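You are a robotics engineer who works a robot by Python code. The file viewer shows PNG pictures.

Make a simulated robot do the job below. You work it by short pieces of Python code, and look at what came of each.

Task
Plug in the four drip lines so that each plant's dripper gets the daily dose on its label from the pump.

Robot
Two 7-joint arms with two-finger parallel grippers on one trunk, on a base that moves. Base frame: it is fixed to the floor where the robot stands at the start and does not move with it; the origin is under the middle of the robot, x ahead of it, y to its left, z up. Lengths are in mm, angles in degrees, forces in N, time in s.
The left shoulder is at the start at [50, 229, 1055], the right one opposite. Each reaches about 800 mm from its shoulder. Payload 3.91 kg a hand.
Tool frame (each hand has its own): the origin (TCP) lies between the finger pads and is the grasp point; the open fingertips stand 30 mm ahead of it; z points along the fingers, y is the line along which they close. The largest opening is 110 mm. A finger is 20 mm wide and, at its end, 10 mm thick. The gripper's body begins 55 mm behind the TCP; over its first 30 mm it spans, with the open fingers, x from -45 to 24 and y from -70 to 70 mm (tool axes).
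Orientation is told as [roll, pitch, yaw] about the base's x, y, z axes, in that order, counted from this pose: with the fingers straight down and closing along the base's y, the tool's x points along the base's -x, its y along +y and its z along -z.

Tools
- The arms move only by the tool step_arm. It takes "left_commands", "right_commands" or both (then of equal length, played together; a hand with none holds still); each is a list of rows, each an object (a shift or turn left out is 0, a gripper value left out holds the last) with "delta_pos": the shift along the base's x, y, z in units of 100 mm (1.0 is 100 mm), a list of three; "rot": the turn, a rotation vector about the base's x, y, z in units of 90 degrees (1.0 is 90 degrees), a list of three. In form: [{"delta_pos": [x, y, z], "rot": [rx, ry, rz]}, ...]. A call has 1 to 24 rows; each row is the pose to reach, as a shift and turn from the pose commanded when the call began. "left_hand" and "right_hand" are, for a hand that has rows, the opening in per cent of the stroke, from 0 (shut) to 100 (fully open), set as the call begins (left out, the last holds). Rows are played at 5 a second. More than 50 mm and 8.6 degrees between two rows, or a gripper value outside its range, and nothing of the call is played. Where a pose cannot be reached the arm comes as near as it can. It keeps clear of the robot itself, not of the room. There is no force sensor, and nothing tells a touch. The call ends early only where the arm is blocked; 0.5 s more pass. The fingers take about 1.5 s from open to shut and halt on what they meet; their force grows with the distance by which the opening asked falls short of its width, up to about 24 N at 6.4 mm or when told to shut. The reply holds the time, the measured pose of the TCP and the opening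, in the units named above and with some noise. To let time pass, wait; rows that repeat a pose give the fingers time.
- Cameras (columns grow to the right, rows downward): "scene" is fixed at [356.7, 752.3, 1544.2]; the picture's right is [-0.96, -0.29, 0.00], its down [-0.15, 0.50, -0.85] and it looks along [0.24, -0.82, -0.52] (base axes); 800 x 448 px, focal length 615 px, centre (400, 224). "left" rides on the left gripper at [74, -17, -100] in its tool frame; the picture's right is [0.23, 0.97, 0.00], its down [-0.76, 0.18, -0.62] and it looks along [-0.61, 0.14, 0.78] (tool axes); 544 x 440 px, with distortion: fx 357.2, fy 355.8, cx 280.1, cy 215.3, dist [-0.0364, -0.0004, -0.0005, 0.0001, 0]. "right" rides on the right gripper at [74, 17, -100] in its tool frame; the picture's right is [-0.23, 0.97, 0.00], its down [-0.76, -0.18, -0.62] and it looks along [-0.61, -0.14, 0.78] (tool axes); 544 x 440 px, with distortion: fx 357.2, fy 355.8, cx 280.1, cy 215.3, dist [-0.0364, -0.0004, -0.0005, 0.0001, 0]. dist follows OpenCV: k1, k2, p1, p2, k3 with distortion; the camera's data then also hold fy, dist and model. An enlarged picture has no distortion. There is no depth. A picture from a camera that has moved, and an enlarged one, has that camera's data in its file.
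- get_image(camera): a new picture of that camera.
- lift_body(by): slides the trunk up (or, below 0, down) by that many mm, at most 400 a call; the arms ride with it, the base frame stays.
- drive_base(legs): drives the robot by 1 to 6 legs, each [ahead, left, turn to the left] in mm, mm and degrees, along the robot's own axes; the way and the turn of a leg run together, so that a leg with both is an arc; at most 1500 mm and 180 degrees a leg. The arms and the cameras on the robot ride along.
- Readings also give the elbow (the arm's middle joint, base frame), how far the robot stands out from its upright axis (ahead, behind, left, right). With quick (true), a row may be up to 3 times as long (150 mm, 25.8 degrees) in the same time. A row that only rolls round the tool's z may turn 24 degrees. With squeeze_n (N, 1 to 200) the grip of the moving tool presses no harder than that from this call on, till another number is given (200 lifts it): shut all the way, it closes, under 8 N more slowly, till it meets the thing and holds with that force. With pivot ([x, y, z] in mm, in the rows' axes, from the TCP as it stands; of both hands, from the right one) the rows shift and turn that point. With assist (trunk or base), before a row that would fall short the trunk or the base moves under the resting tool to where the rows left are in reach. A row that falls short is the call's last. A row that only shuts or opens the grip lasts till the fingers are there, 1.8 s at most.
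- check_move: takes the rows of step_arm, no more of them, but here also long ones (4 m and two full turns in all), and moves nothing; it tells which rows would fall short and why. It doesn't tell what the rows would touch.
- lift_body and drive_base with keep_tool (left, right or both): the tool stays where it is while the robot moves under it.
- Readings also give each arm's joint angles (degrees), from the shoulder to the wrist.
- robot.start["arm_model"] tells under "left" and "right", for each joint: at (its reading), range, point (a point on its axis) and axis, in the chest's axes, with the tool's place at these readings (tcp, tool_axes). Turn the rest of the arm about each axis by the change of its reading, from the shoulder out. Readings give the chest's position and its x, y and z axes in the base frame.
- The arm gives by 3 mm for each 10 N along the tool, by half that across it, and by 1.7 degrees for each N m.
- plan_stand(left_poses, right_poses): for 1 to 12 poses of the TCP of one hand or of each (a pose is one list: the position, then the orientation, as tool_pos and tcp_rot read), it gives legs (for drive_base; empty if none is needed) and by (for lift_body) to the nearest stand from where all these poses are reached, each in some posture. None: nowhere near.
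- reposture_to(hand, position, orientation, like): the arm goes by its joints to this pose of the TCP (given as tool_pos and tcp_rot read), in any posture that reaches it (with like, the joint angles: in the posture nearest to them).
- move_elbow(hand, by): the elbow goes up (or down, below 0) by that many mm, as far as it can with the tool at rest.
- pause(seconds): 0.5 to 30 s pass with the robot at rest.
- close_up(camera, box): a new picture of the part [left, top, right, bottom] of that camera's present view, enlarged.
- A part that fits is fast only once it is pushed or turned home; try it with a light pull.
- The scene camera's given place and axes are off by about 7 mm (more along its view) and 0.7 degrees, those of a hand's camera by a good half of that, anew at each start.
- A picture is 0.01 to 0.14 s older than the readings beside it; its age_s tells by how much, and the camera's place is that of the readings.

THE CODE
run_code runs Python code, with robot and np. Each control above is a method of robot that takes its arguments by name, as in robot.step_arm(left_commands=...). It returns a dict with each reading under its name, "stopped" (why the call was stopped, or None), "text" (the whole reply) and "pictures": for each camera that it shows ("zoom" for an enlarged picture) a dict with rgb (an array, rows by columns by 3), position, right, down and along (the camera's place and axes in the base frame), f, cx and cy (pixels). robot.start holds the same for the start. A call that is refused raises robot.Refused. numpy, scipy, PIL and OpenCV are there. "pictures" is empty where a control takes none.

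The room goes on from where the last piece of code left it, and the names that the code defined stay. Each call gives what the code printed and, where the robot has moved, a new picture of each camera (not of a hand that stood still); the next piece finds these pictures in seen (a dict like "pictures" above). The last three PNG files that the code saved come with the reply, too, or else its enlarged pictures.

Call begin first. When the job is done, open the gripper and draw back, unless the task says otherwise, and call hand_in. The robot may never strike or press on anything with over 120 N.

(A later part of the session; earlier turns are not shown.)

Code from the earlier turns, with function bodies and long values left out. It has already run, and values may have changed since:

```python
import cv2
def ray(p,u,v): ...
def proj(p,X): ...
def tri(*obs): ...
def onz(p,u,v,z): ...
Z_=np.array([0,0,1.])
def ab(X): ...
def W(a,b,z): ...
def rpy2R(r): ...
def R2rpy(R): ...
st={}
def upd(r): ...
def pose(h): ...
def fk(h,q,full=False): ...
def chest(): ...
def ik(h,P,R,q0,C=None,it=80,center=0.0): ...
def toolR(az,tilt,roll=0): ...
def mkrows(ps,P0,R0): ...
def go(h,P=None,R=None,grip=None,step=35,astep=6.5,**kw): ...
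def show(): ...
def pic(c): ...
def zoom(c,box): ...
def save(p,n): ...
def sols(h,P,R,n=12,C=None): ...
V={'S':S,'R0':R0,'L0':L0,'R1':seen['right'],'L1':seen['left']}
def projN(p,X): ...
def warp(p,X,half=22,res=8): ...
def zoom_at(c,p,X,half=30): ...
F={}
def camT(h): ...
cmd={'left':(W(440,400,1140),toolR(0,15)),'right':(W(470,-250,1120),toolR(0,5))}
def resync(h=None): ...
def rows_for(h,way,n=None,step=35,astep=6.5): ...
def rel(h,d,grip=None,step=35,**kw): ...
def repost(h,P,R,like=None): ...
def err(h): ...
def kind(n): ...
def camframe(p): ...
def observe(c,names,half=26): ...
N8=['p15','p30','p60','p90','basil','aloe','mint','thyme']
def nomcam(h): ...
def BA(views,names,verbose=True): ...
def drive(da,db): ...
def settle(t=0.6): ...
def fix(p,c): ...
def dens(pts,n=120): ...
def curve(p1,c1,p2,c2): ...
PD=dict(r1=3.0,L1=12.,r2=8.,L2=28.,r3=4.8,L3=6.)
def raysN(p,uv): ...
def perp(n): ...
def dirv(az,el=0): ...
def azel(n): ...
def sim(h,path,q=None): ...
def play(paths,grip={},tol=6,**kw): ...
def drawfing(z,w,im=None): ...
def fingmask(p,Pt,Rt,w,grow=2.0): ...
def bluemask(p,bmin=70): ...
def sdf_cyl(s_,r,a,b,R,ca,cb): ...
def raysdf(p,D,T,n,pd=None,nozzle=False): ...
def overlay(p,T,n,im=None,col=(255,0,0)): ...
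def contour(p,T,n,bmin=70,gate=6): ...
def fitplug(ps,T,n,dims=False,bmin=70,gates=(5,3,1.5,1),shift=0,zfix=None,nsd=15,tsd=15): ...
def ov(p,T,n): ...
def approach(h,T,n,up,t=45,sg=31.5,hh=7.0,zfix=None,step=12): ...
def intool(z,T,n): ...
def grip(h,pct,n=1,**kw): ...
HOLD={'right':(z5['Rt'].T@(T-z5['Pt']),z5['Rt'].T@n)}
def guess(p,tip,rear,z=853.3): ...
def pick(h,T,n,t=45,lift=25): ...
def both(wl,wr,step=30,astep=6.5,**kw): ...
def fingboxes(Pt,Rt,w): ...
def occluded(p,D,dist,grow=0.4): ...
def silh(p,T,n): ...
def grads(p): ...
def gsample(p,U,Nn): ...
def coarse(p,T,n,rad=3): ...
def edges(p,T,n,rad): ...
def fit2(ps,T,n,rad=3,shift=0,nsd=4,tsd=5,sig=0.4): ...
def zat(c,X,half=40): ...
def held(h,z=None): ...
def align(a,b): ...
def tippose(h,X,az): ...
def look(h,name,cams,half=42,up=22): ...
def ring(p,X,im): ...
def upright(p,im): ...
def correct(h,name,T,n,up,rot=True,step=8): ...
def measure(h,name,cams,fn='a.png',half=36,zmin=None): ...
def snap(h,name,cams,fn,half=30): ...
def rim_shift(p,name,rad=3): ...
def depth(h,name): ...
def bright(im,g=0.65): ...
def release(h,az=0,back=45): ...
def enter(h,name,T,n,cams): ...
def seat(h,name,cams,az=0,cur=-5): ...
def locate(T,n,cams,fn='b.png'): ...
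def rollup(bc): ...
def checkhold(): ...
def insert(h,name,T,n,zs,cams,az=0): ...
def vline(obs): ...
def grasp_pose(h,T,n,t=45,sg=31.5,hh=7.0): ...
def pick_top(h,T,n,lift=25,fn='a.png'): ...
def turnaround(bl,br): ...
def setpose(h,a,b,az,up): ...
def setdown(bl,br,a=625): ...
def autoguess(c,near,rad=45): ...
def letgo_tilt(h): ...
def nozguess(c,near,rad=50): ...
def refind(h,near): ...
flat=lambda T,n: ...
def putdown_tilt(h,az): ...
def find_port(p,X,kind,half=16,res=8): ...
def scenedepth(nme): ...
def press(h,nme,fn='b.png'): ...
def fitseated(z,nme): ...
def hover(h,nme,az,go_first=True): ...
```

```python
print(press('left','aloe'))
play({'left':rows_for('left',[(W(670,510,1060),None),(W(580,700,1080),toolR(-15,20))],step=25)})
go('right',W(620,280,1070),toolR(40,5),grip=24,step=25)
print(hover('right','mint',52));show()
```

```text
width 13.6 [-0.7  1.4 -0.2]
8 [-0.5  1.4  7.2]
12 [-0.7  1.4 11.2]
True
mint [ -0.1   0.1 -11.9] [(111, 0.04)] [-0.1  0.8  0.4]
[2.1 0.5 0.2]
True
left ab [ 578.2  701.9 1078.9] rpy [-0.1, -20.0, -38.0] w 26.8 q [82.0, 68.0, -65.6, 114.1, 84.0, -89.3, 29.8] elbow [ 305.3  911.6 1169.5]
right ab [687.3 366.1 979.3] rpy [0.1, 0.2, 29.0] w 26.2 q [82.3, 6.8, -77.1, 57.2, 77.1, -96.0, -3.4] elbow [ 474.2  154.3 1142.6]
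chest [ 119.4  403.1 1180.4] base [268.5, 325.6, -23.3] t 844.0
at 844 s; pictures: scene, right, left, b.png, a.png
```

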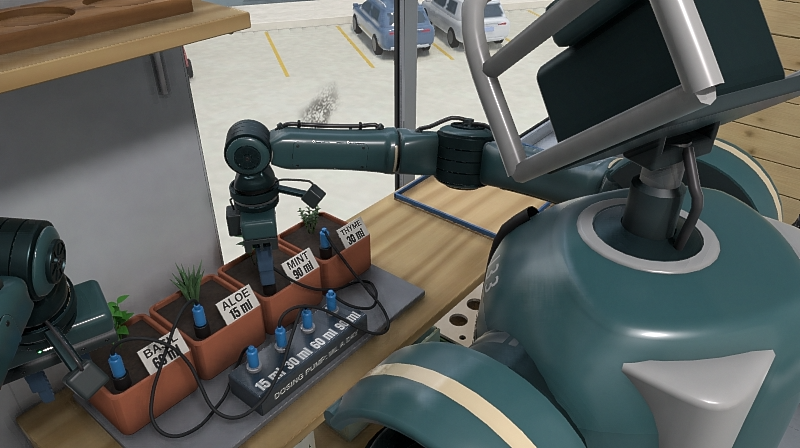

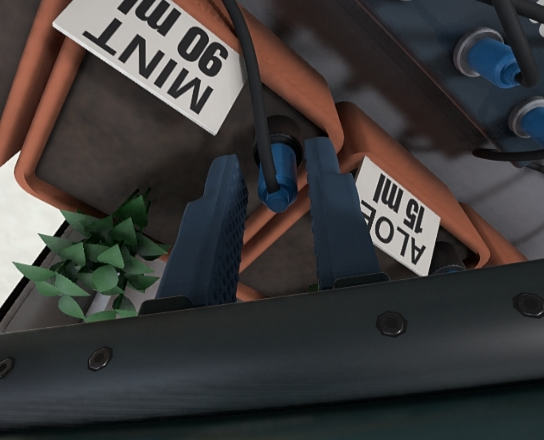

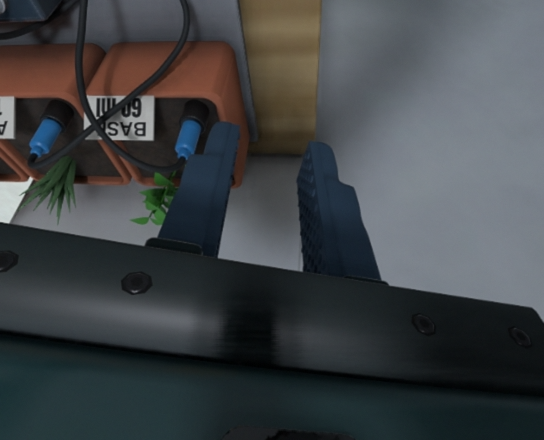

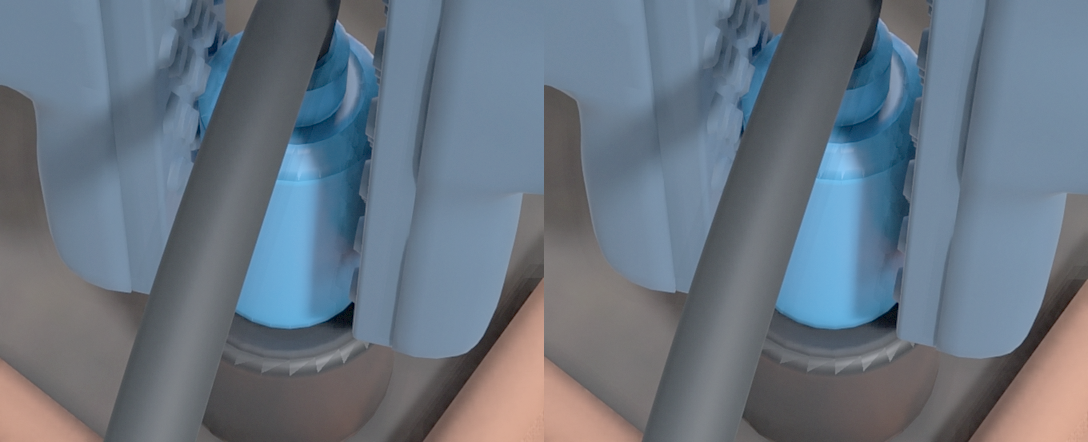

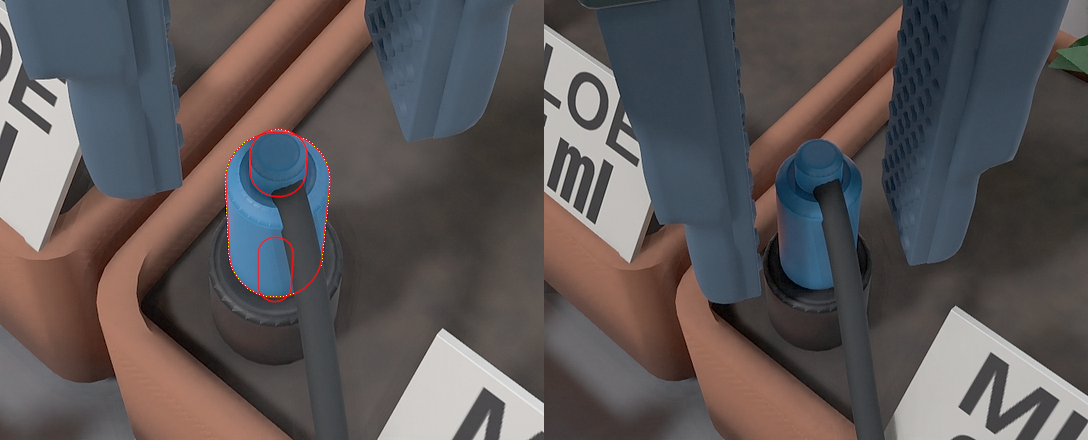

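```python
print(press('right','mint'))
print(hover('right','thyme',0));show()
```

```text
width 13.6 [0.3 0.4 0.1]
8 [0.3 2.  6.9]
12 [ 0.2  2.1 10.8]
True
thyme [ -0.3   1.2 -12.9] [(113, 0.02)] [1.  1.2 0.6]
[ 0.8 -1.7  0.2]
True
left ab [ 579.1  701.  1078.1] rpy [-0.1, -20.0, -38.0] w 26.8 q [82.5, 68.0, -65.9, 114.0, 84.3, -89.4, 29.8] elbow [ 301.9  914.4 1169.5]
right ab [685.6 239.3 979.3] rpy [-0.2, 0.2, -23.1] w 26.6 q [82.6, 26.0, -78.8, 69.7, 80.9, -95.3, 42.4] elbow [ 451.    56.4 1146.6]
chest [ 118.5  403.9 1178.3] base [268.5, 325.6, -23.3] t 860.3
at 860 s; pictures: scene, right, b.png, a.png
```

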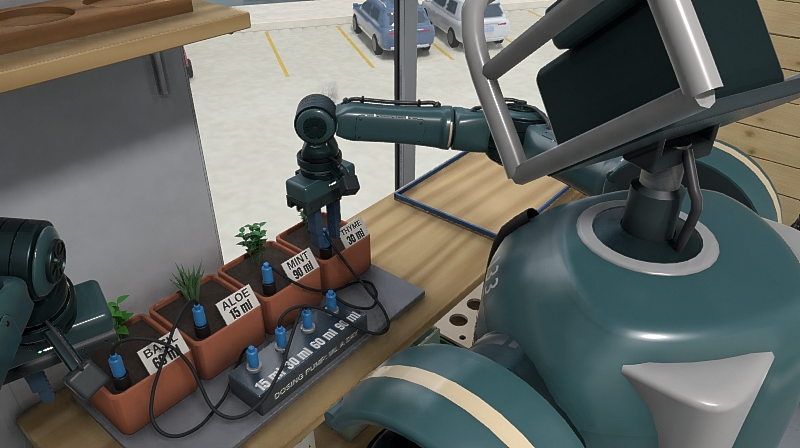

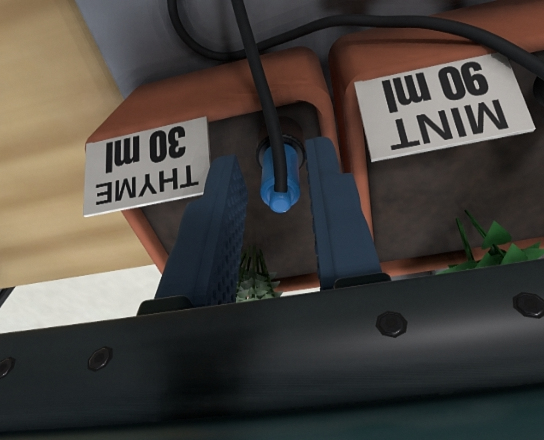

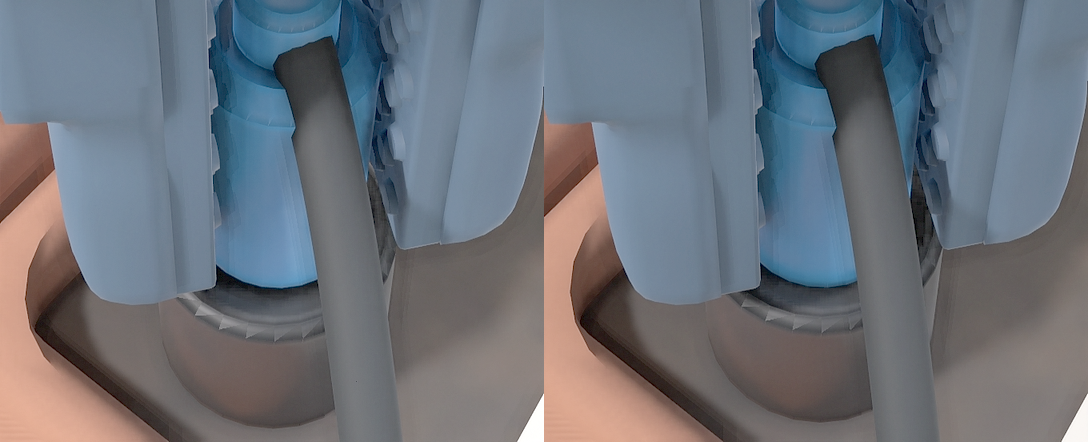

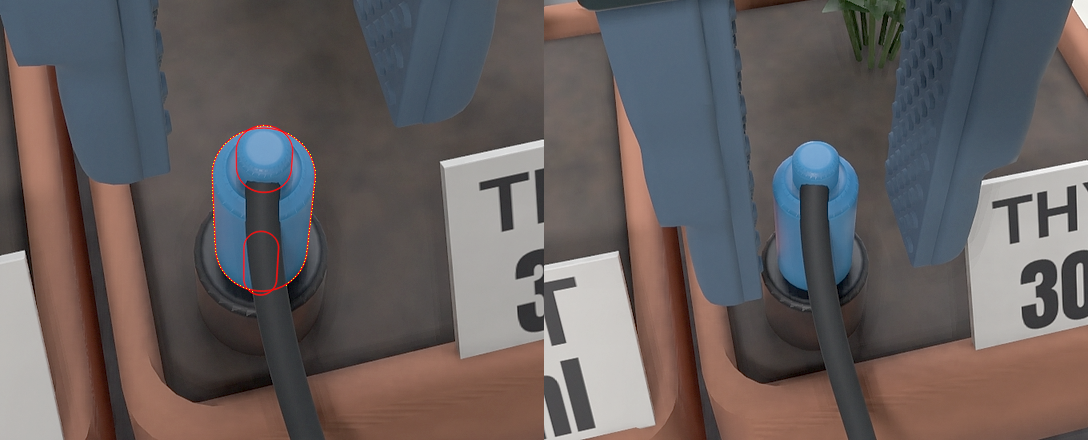

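```python
print(press('right','thyme'))
Pf=F['p90']+Z_*39
play({'right':rows_for('right',[(W(620,290,1040),toolR(40,0)),(Pf+Z_*50,None)],step=20)});settle();show()
```

```text
width 13.8 [0.9 1.3 1.3]
8 [0.3 1.3 8.2]
12 [ 0.3  1.3 12.1]
True
left ab [ 578.7  701.5 1079.4] rpy [-0.1, -20.0, -38.0] w 26.8 q [82.4, 68.0, -65.9, 114.0, 84.2, -89.3, 29.9] elbow [ 301.9  912.3 1171. ]
right ab [599.  317.5 989. ] rpy [0.0, 0.2, 17.1] w 26.5 q [81.9, 25.4, -79.4, 91.2, 82.8, -97.3, 24.5] elbow [ 455.9   55.3 1143.2]
chest [ 117.3  402.5 1179.8] base [268.5, 325.6, -23.3] t 873.9
at 874 s; pictures: scene, right, b.png
```

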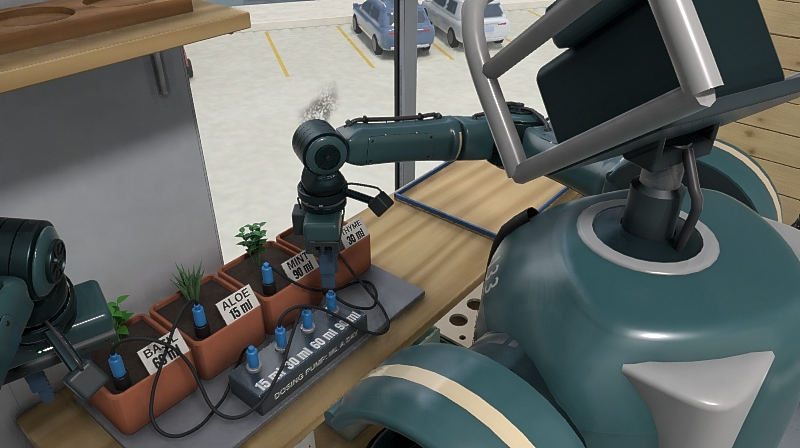

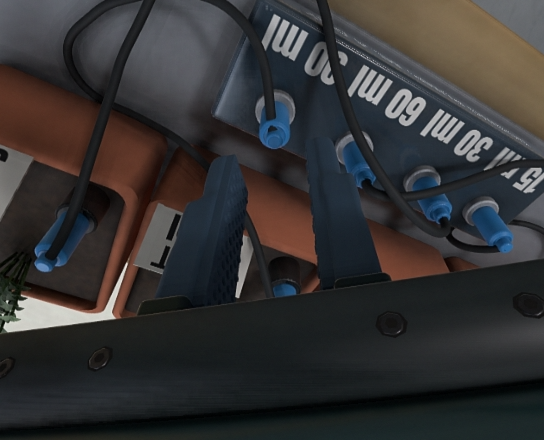

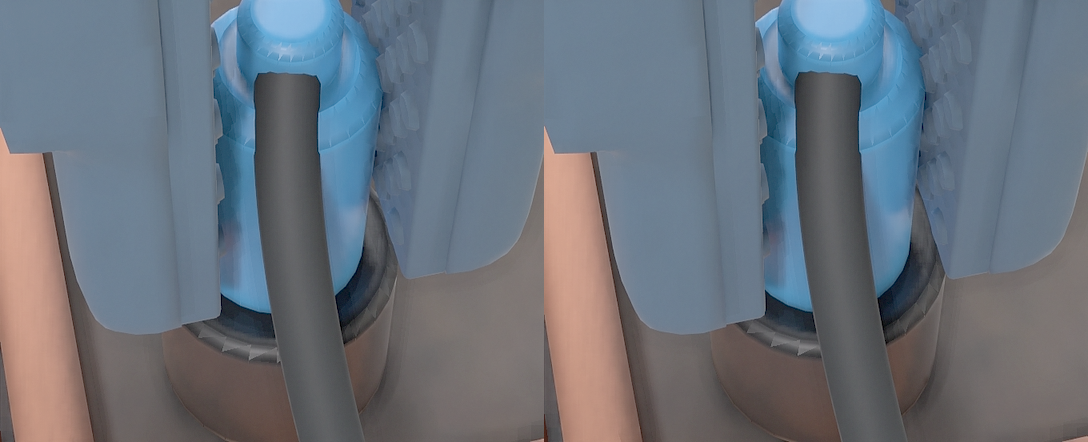

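```python
if hover('right','p90',40,False): print(press('right','p90'))
Pf=F['p30']+Z_*39
play({'right':rows_for('right',[(W(598,350,1020),toolR(60,0)),(Pf+Z_*70,toolR(75,0))],step=20)});settle();show()
```

```text
p90 [  0.3  -0.5 -11.8] [(107, 0.04)] [-0.1  0.5  1.7]
[ 1.4  0.4 -0.9]
width 13.6 [-0.2  1.3 -0.2]
8 [-0.3  1.8  5.9]
12 [-0.3  1.8  9.9]
True
left ab [ 579.4  701.8 1080. ] rpy [-0.1, -20.0, -38.0] w 26.8 q [82.1, 68.1, -66.1, 114.2, 84.0, -88.9, 29.9] elbow [ 301.7  913.7 1173. ]
right ab [ 598.5  419.8 1008.2] rpy [-0.1, 0.0, 51.8] w 26.5 q [85.3, 8.2, -80.6, 79.0, 83.5, -97.6, -5.1] elbow [ 474.9  149.2 1161.2]
chest [ 117.4  402.8 1182.8] base [268.5, 325.6, -23.3] t 890.3
at 890 s; pictures: scene, right, a.png, b.png
```

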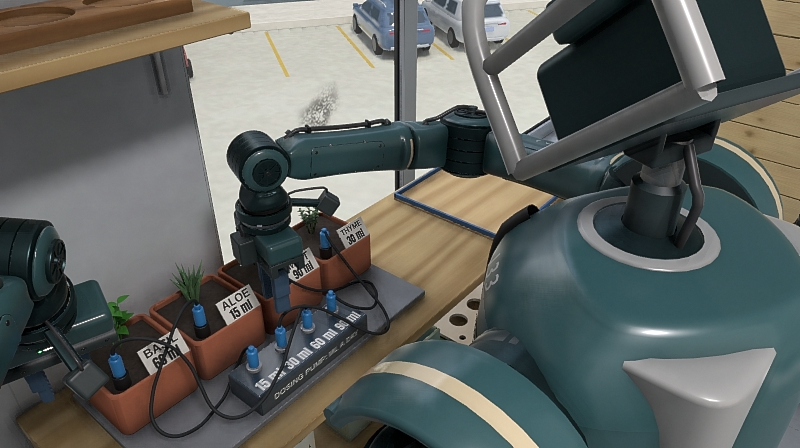

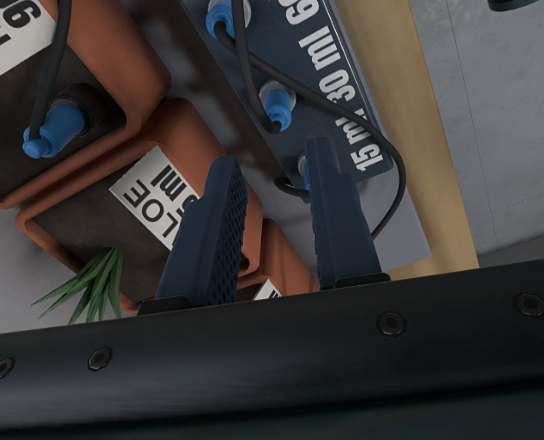

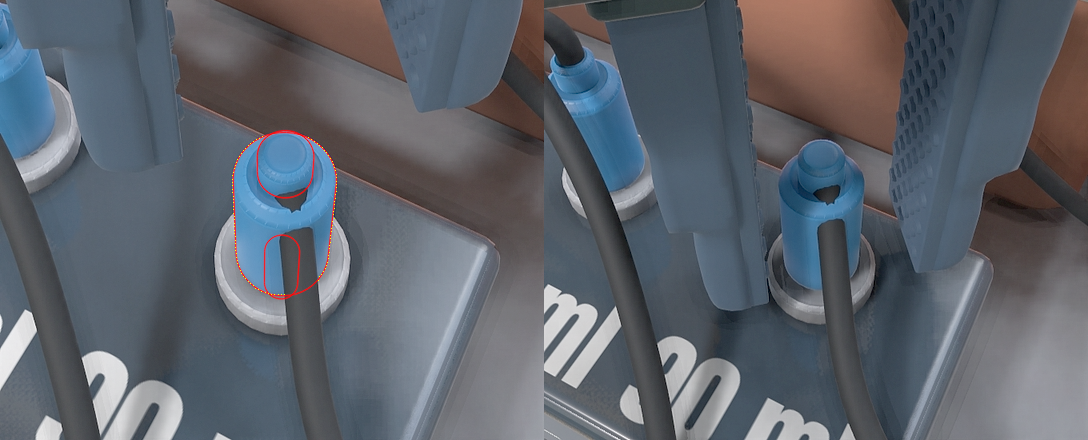

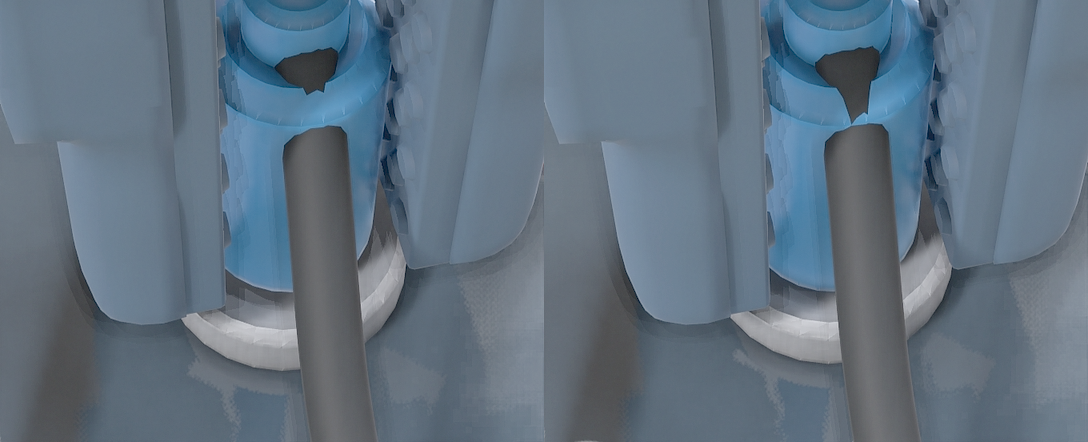

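```python
go('right',Pf+Z_*48,toolR(70,0),step=8)
print(hover('right','p30',70,False))
```

```text
p30 [ -0.4   0.1 -12.5] [(105, 0.04)] [-0.1 -0.1 -0.3]
[ 0.5 -0.4 -0.1]
True
at 895 s; pictures: scene, right, a.png
```

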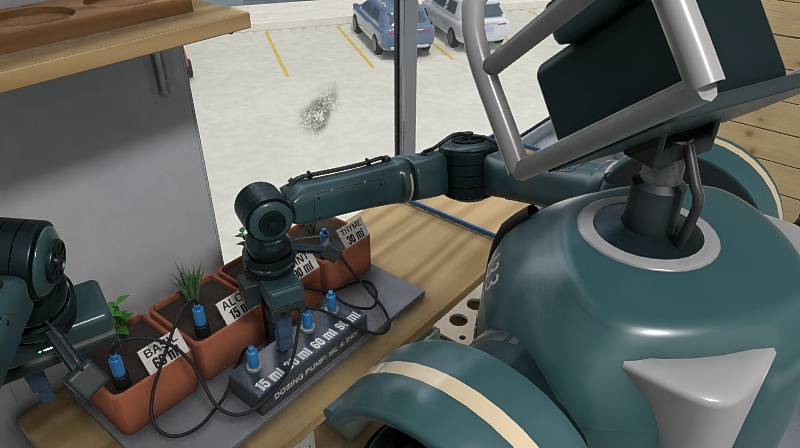

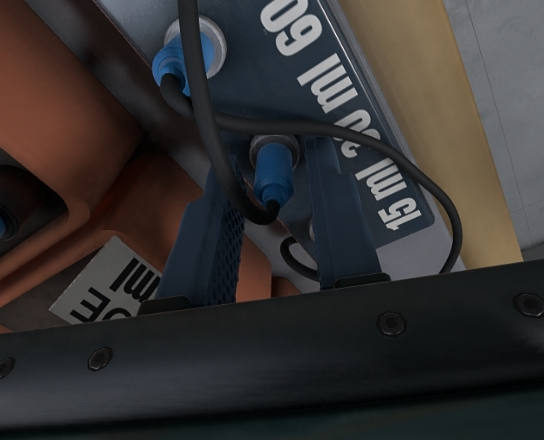

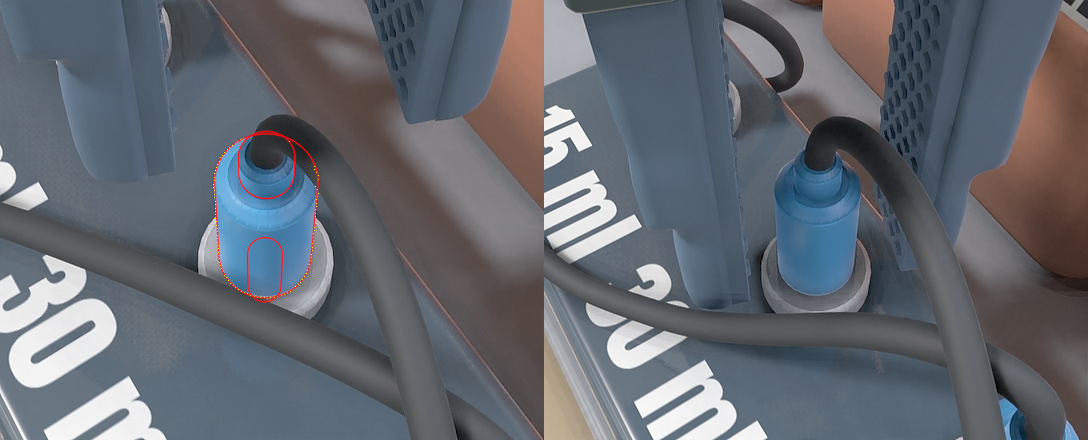

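```python
print(press('right','p30','c.png'))
rel('right',Z_*50,step=15)
both([(W(580,640,1100),toolR(0,25))],[(W(580,200,1100),toolR(0,25))],grip={'left':100,'right':100})
drive(-300,-120);settle(5)
for nme in N8:print(nme,scenedepth(nme))
save(zoom('scene',[60,200,430,445]),'b.png');save(np.vstack([V['S']['rgb'],pic('scene')['rgb']]),'a.png');show()
```

```text
width 13.6 [ 0.6 -0.5  0. ]
8 [0.4 0.8 5.3]
12 [0.5 0.9 9.2]
True
p15 (14.3, [(96, 0.05)])
p30 (14.3, [(91, 0.04)])
p60 (14.1, [(97, 0.06)])
p90 (14.2, [(101, 0.07)])
basil (14.2, [(104, 0.07)])
aloe (14.3, [(105, 0.06)])
mint (14.3, [(113, 0.09)])
thyme (14.3, [(117, 0.09)])
left ab [ 284.9  520.6 1100.3] rpy [0.2, -25.0, -23.2] w 109.9 q [85.5, 57.8, -66.5, 119.5, 75.5, -95.9, 57.9] elbow [  57.9  762.3 1175.1]
right ab [ 285.    79.4 1098.9] rpy [-0.1, -24.8, -23.1] w 109.9 q [83.8, 50.3, -64.8, 118.6, 73.1, -99.3, 62.2] elbow [  82.7 -173.6 1167.3]
chest [-176.7  284.2 1182.9] base [-52.4, 330.9, -23.3] t 916.6
at 917 s; pictures: scene, right, left, c.png, b.png, a.png
```

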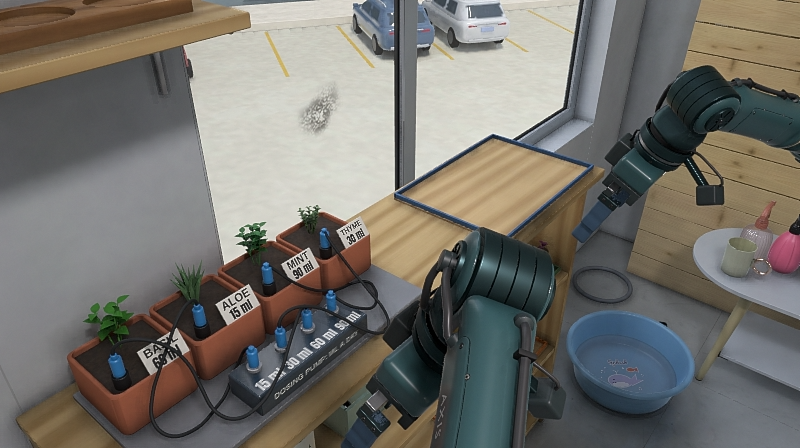

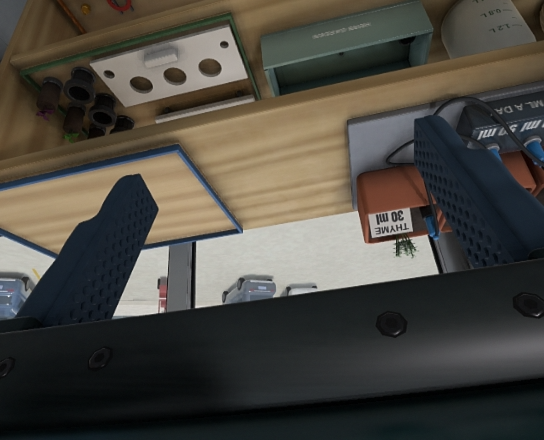

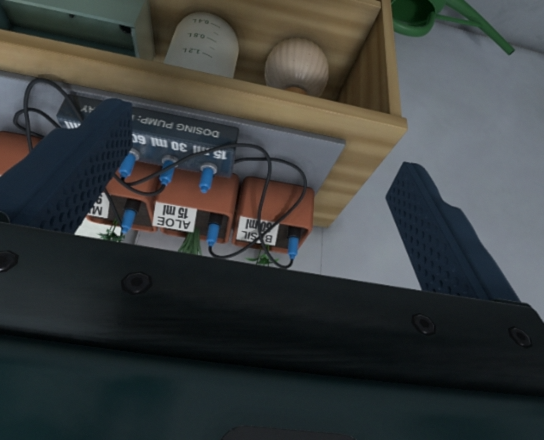

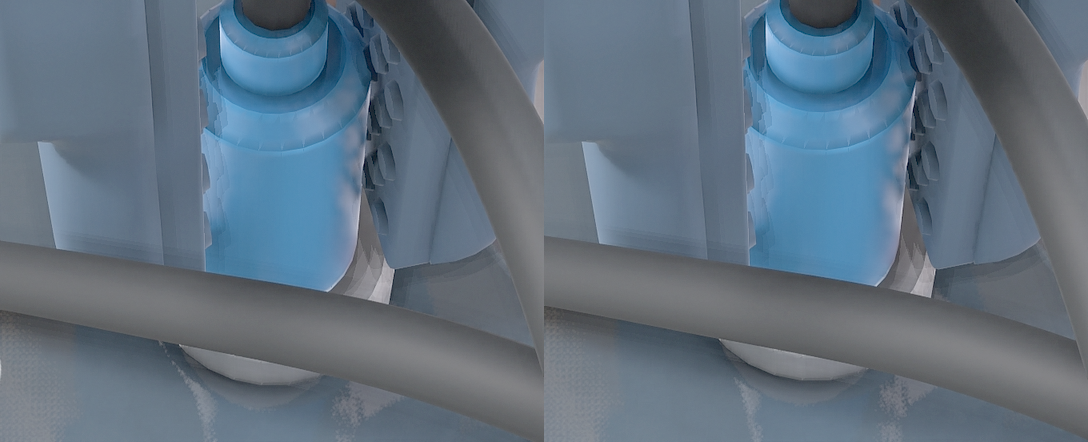

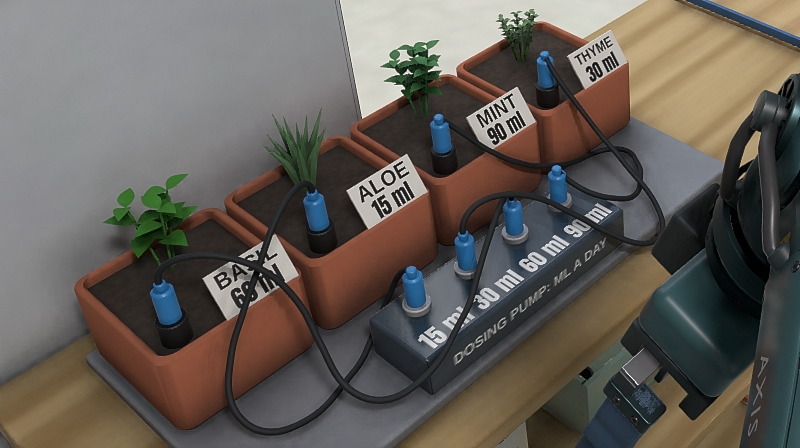

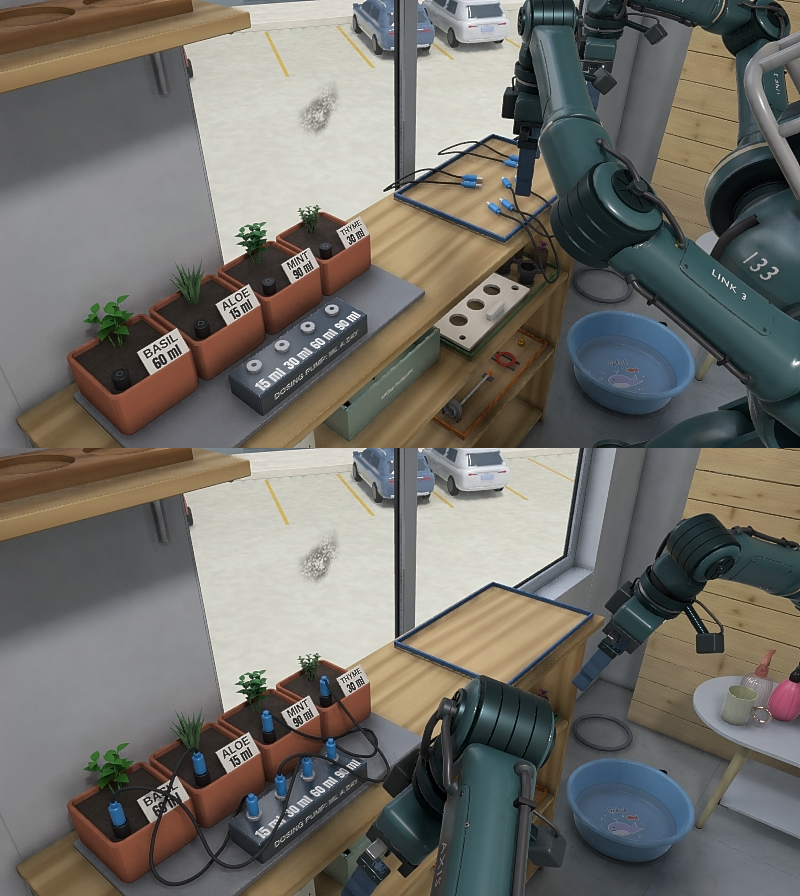

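Request:
hand_in()

```text
Handed in.
```

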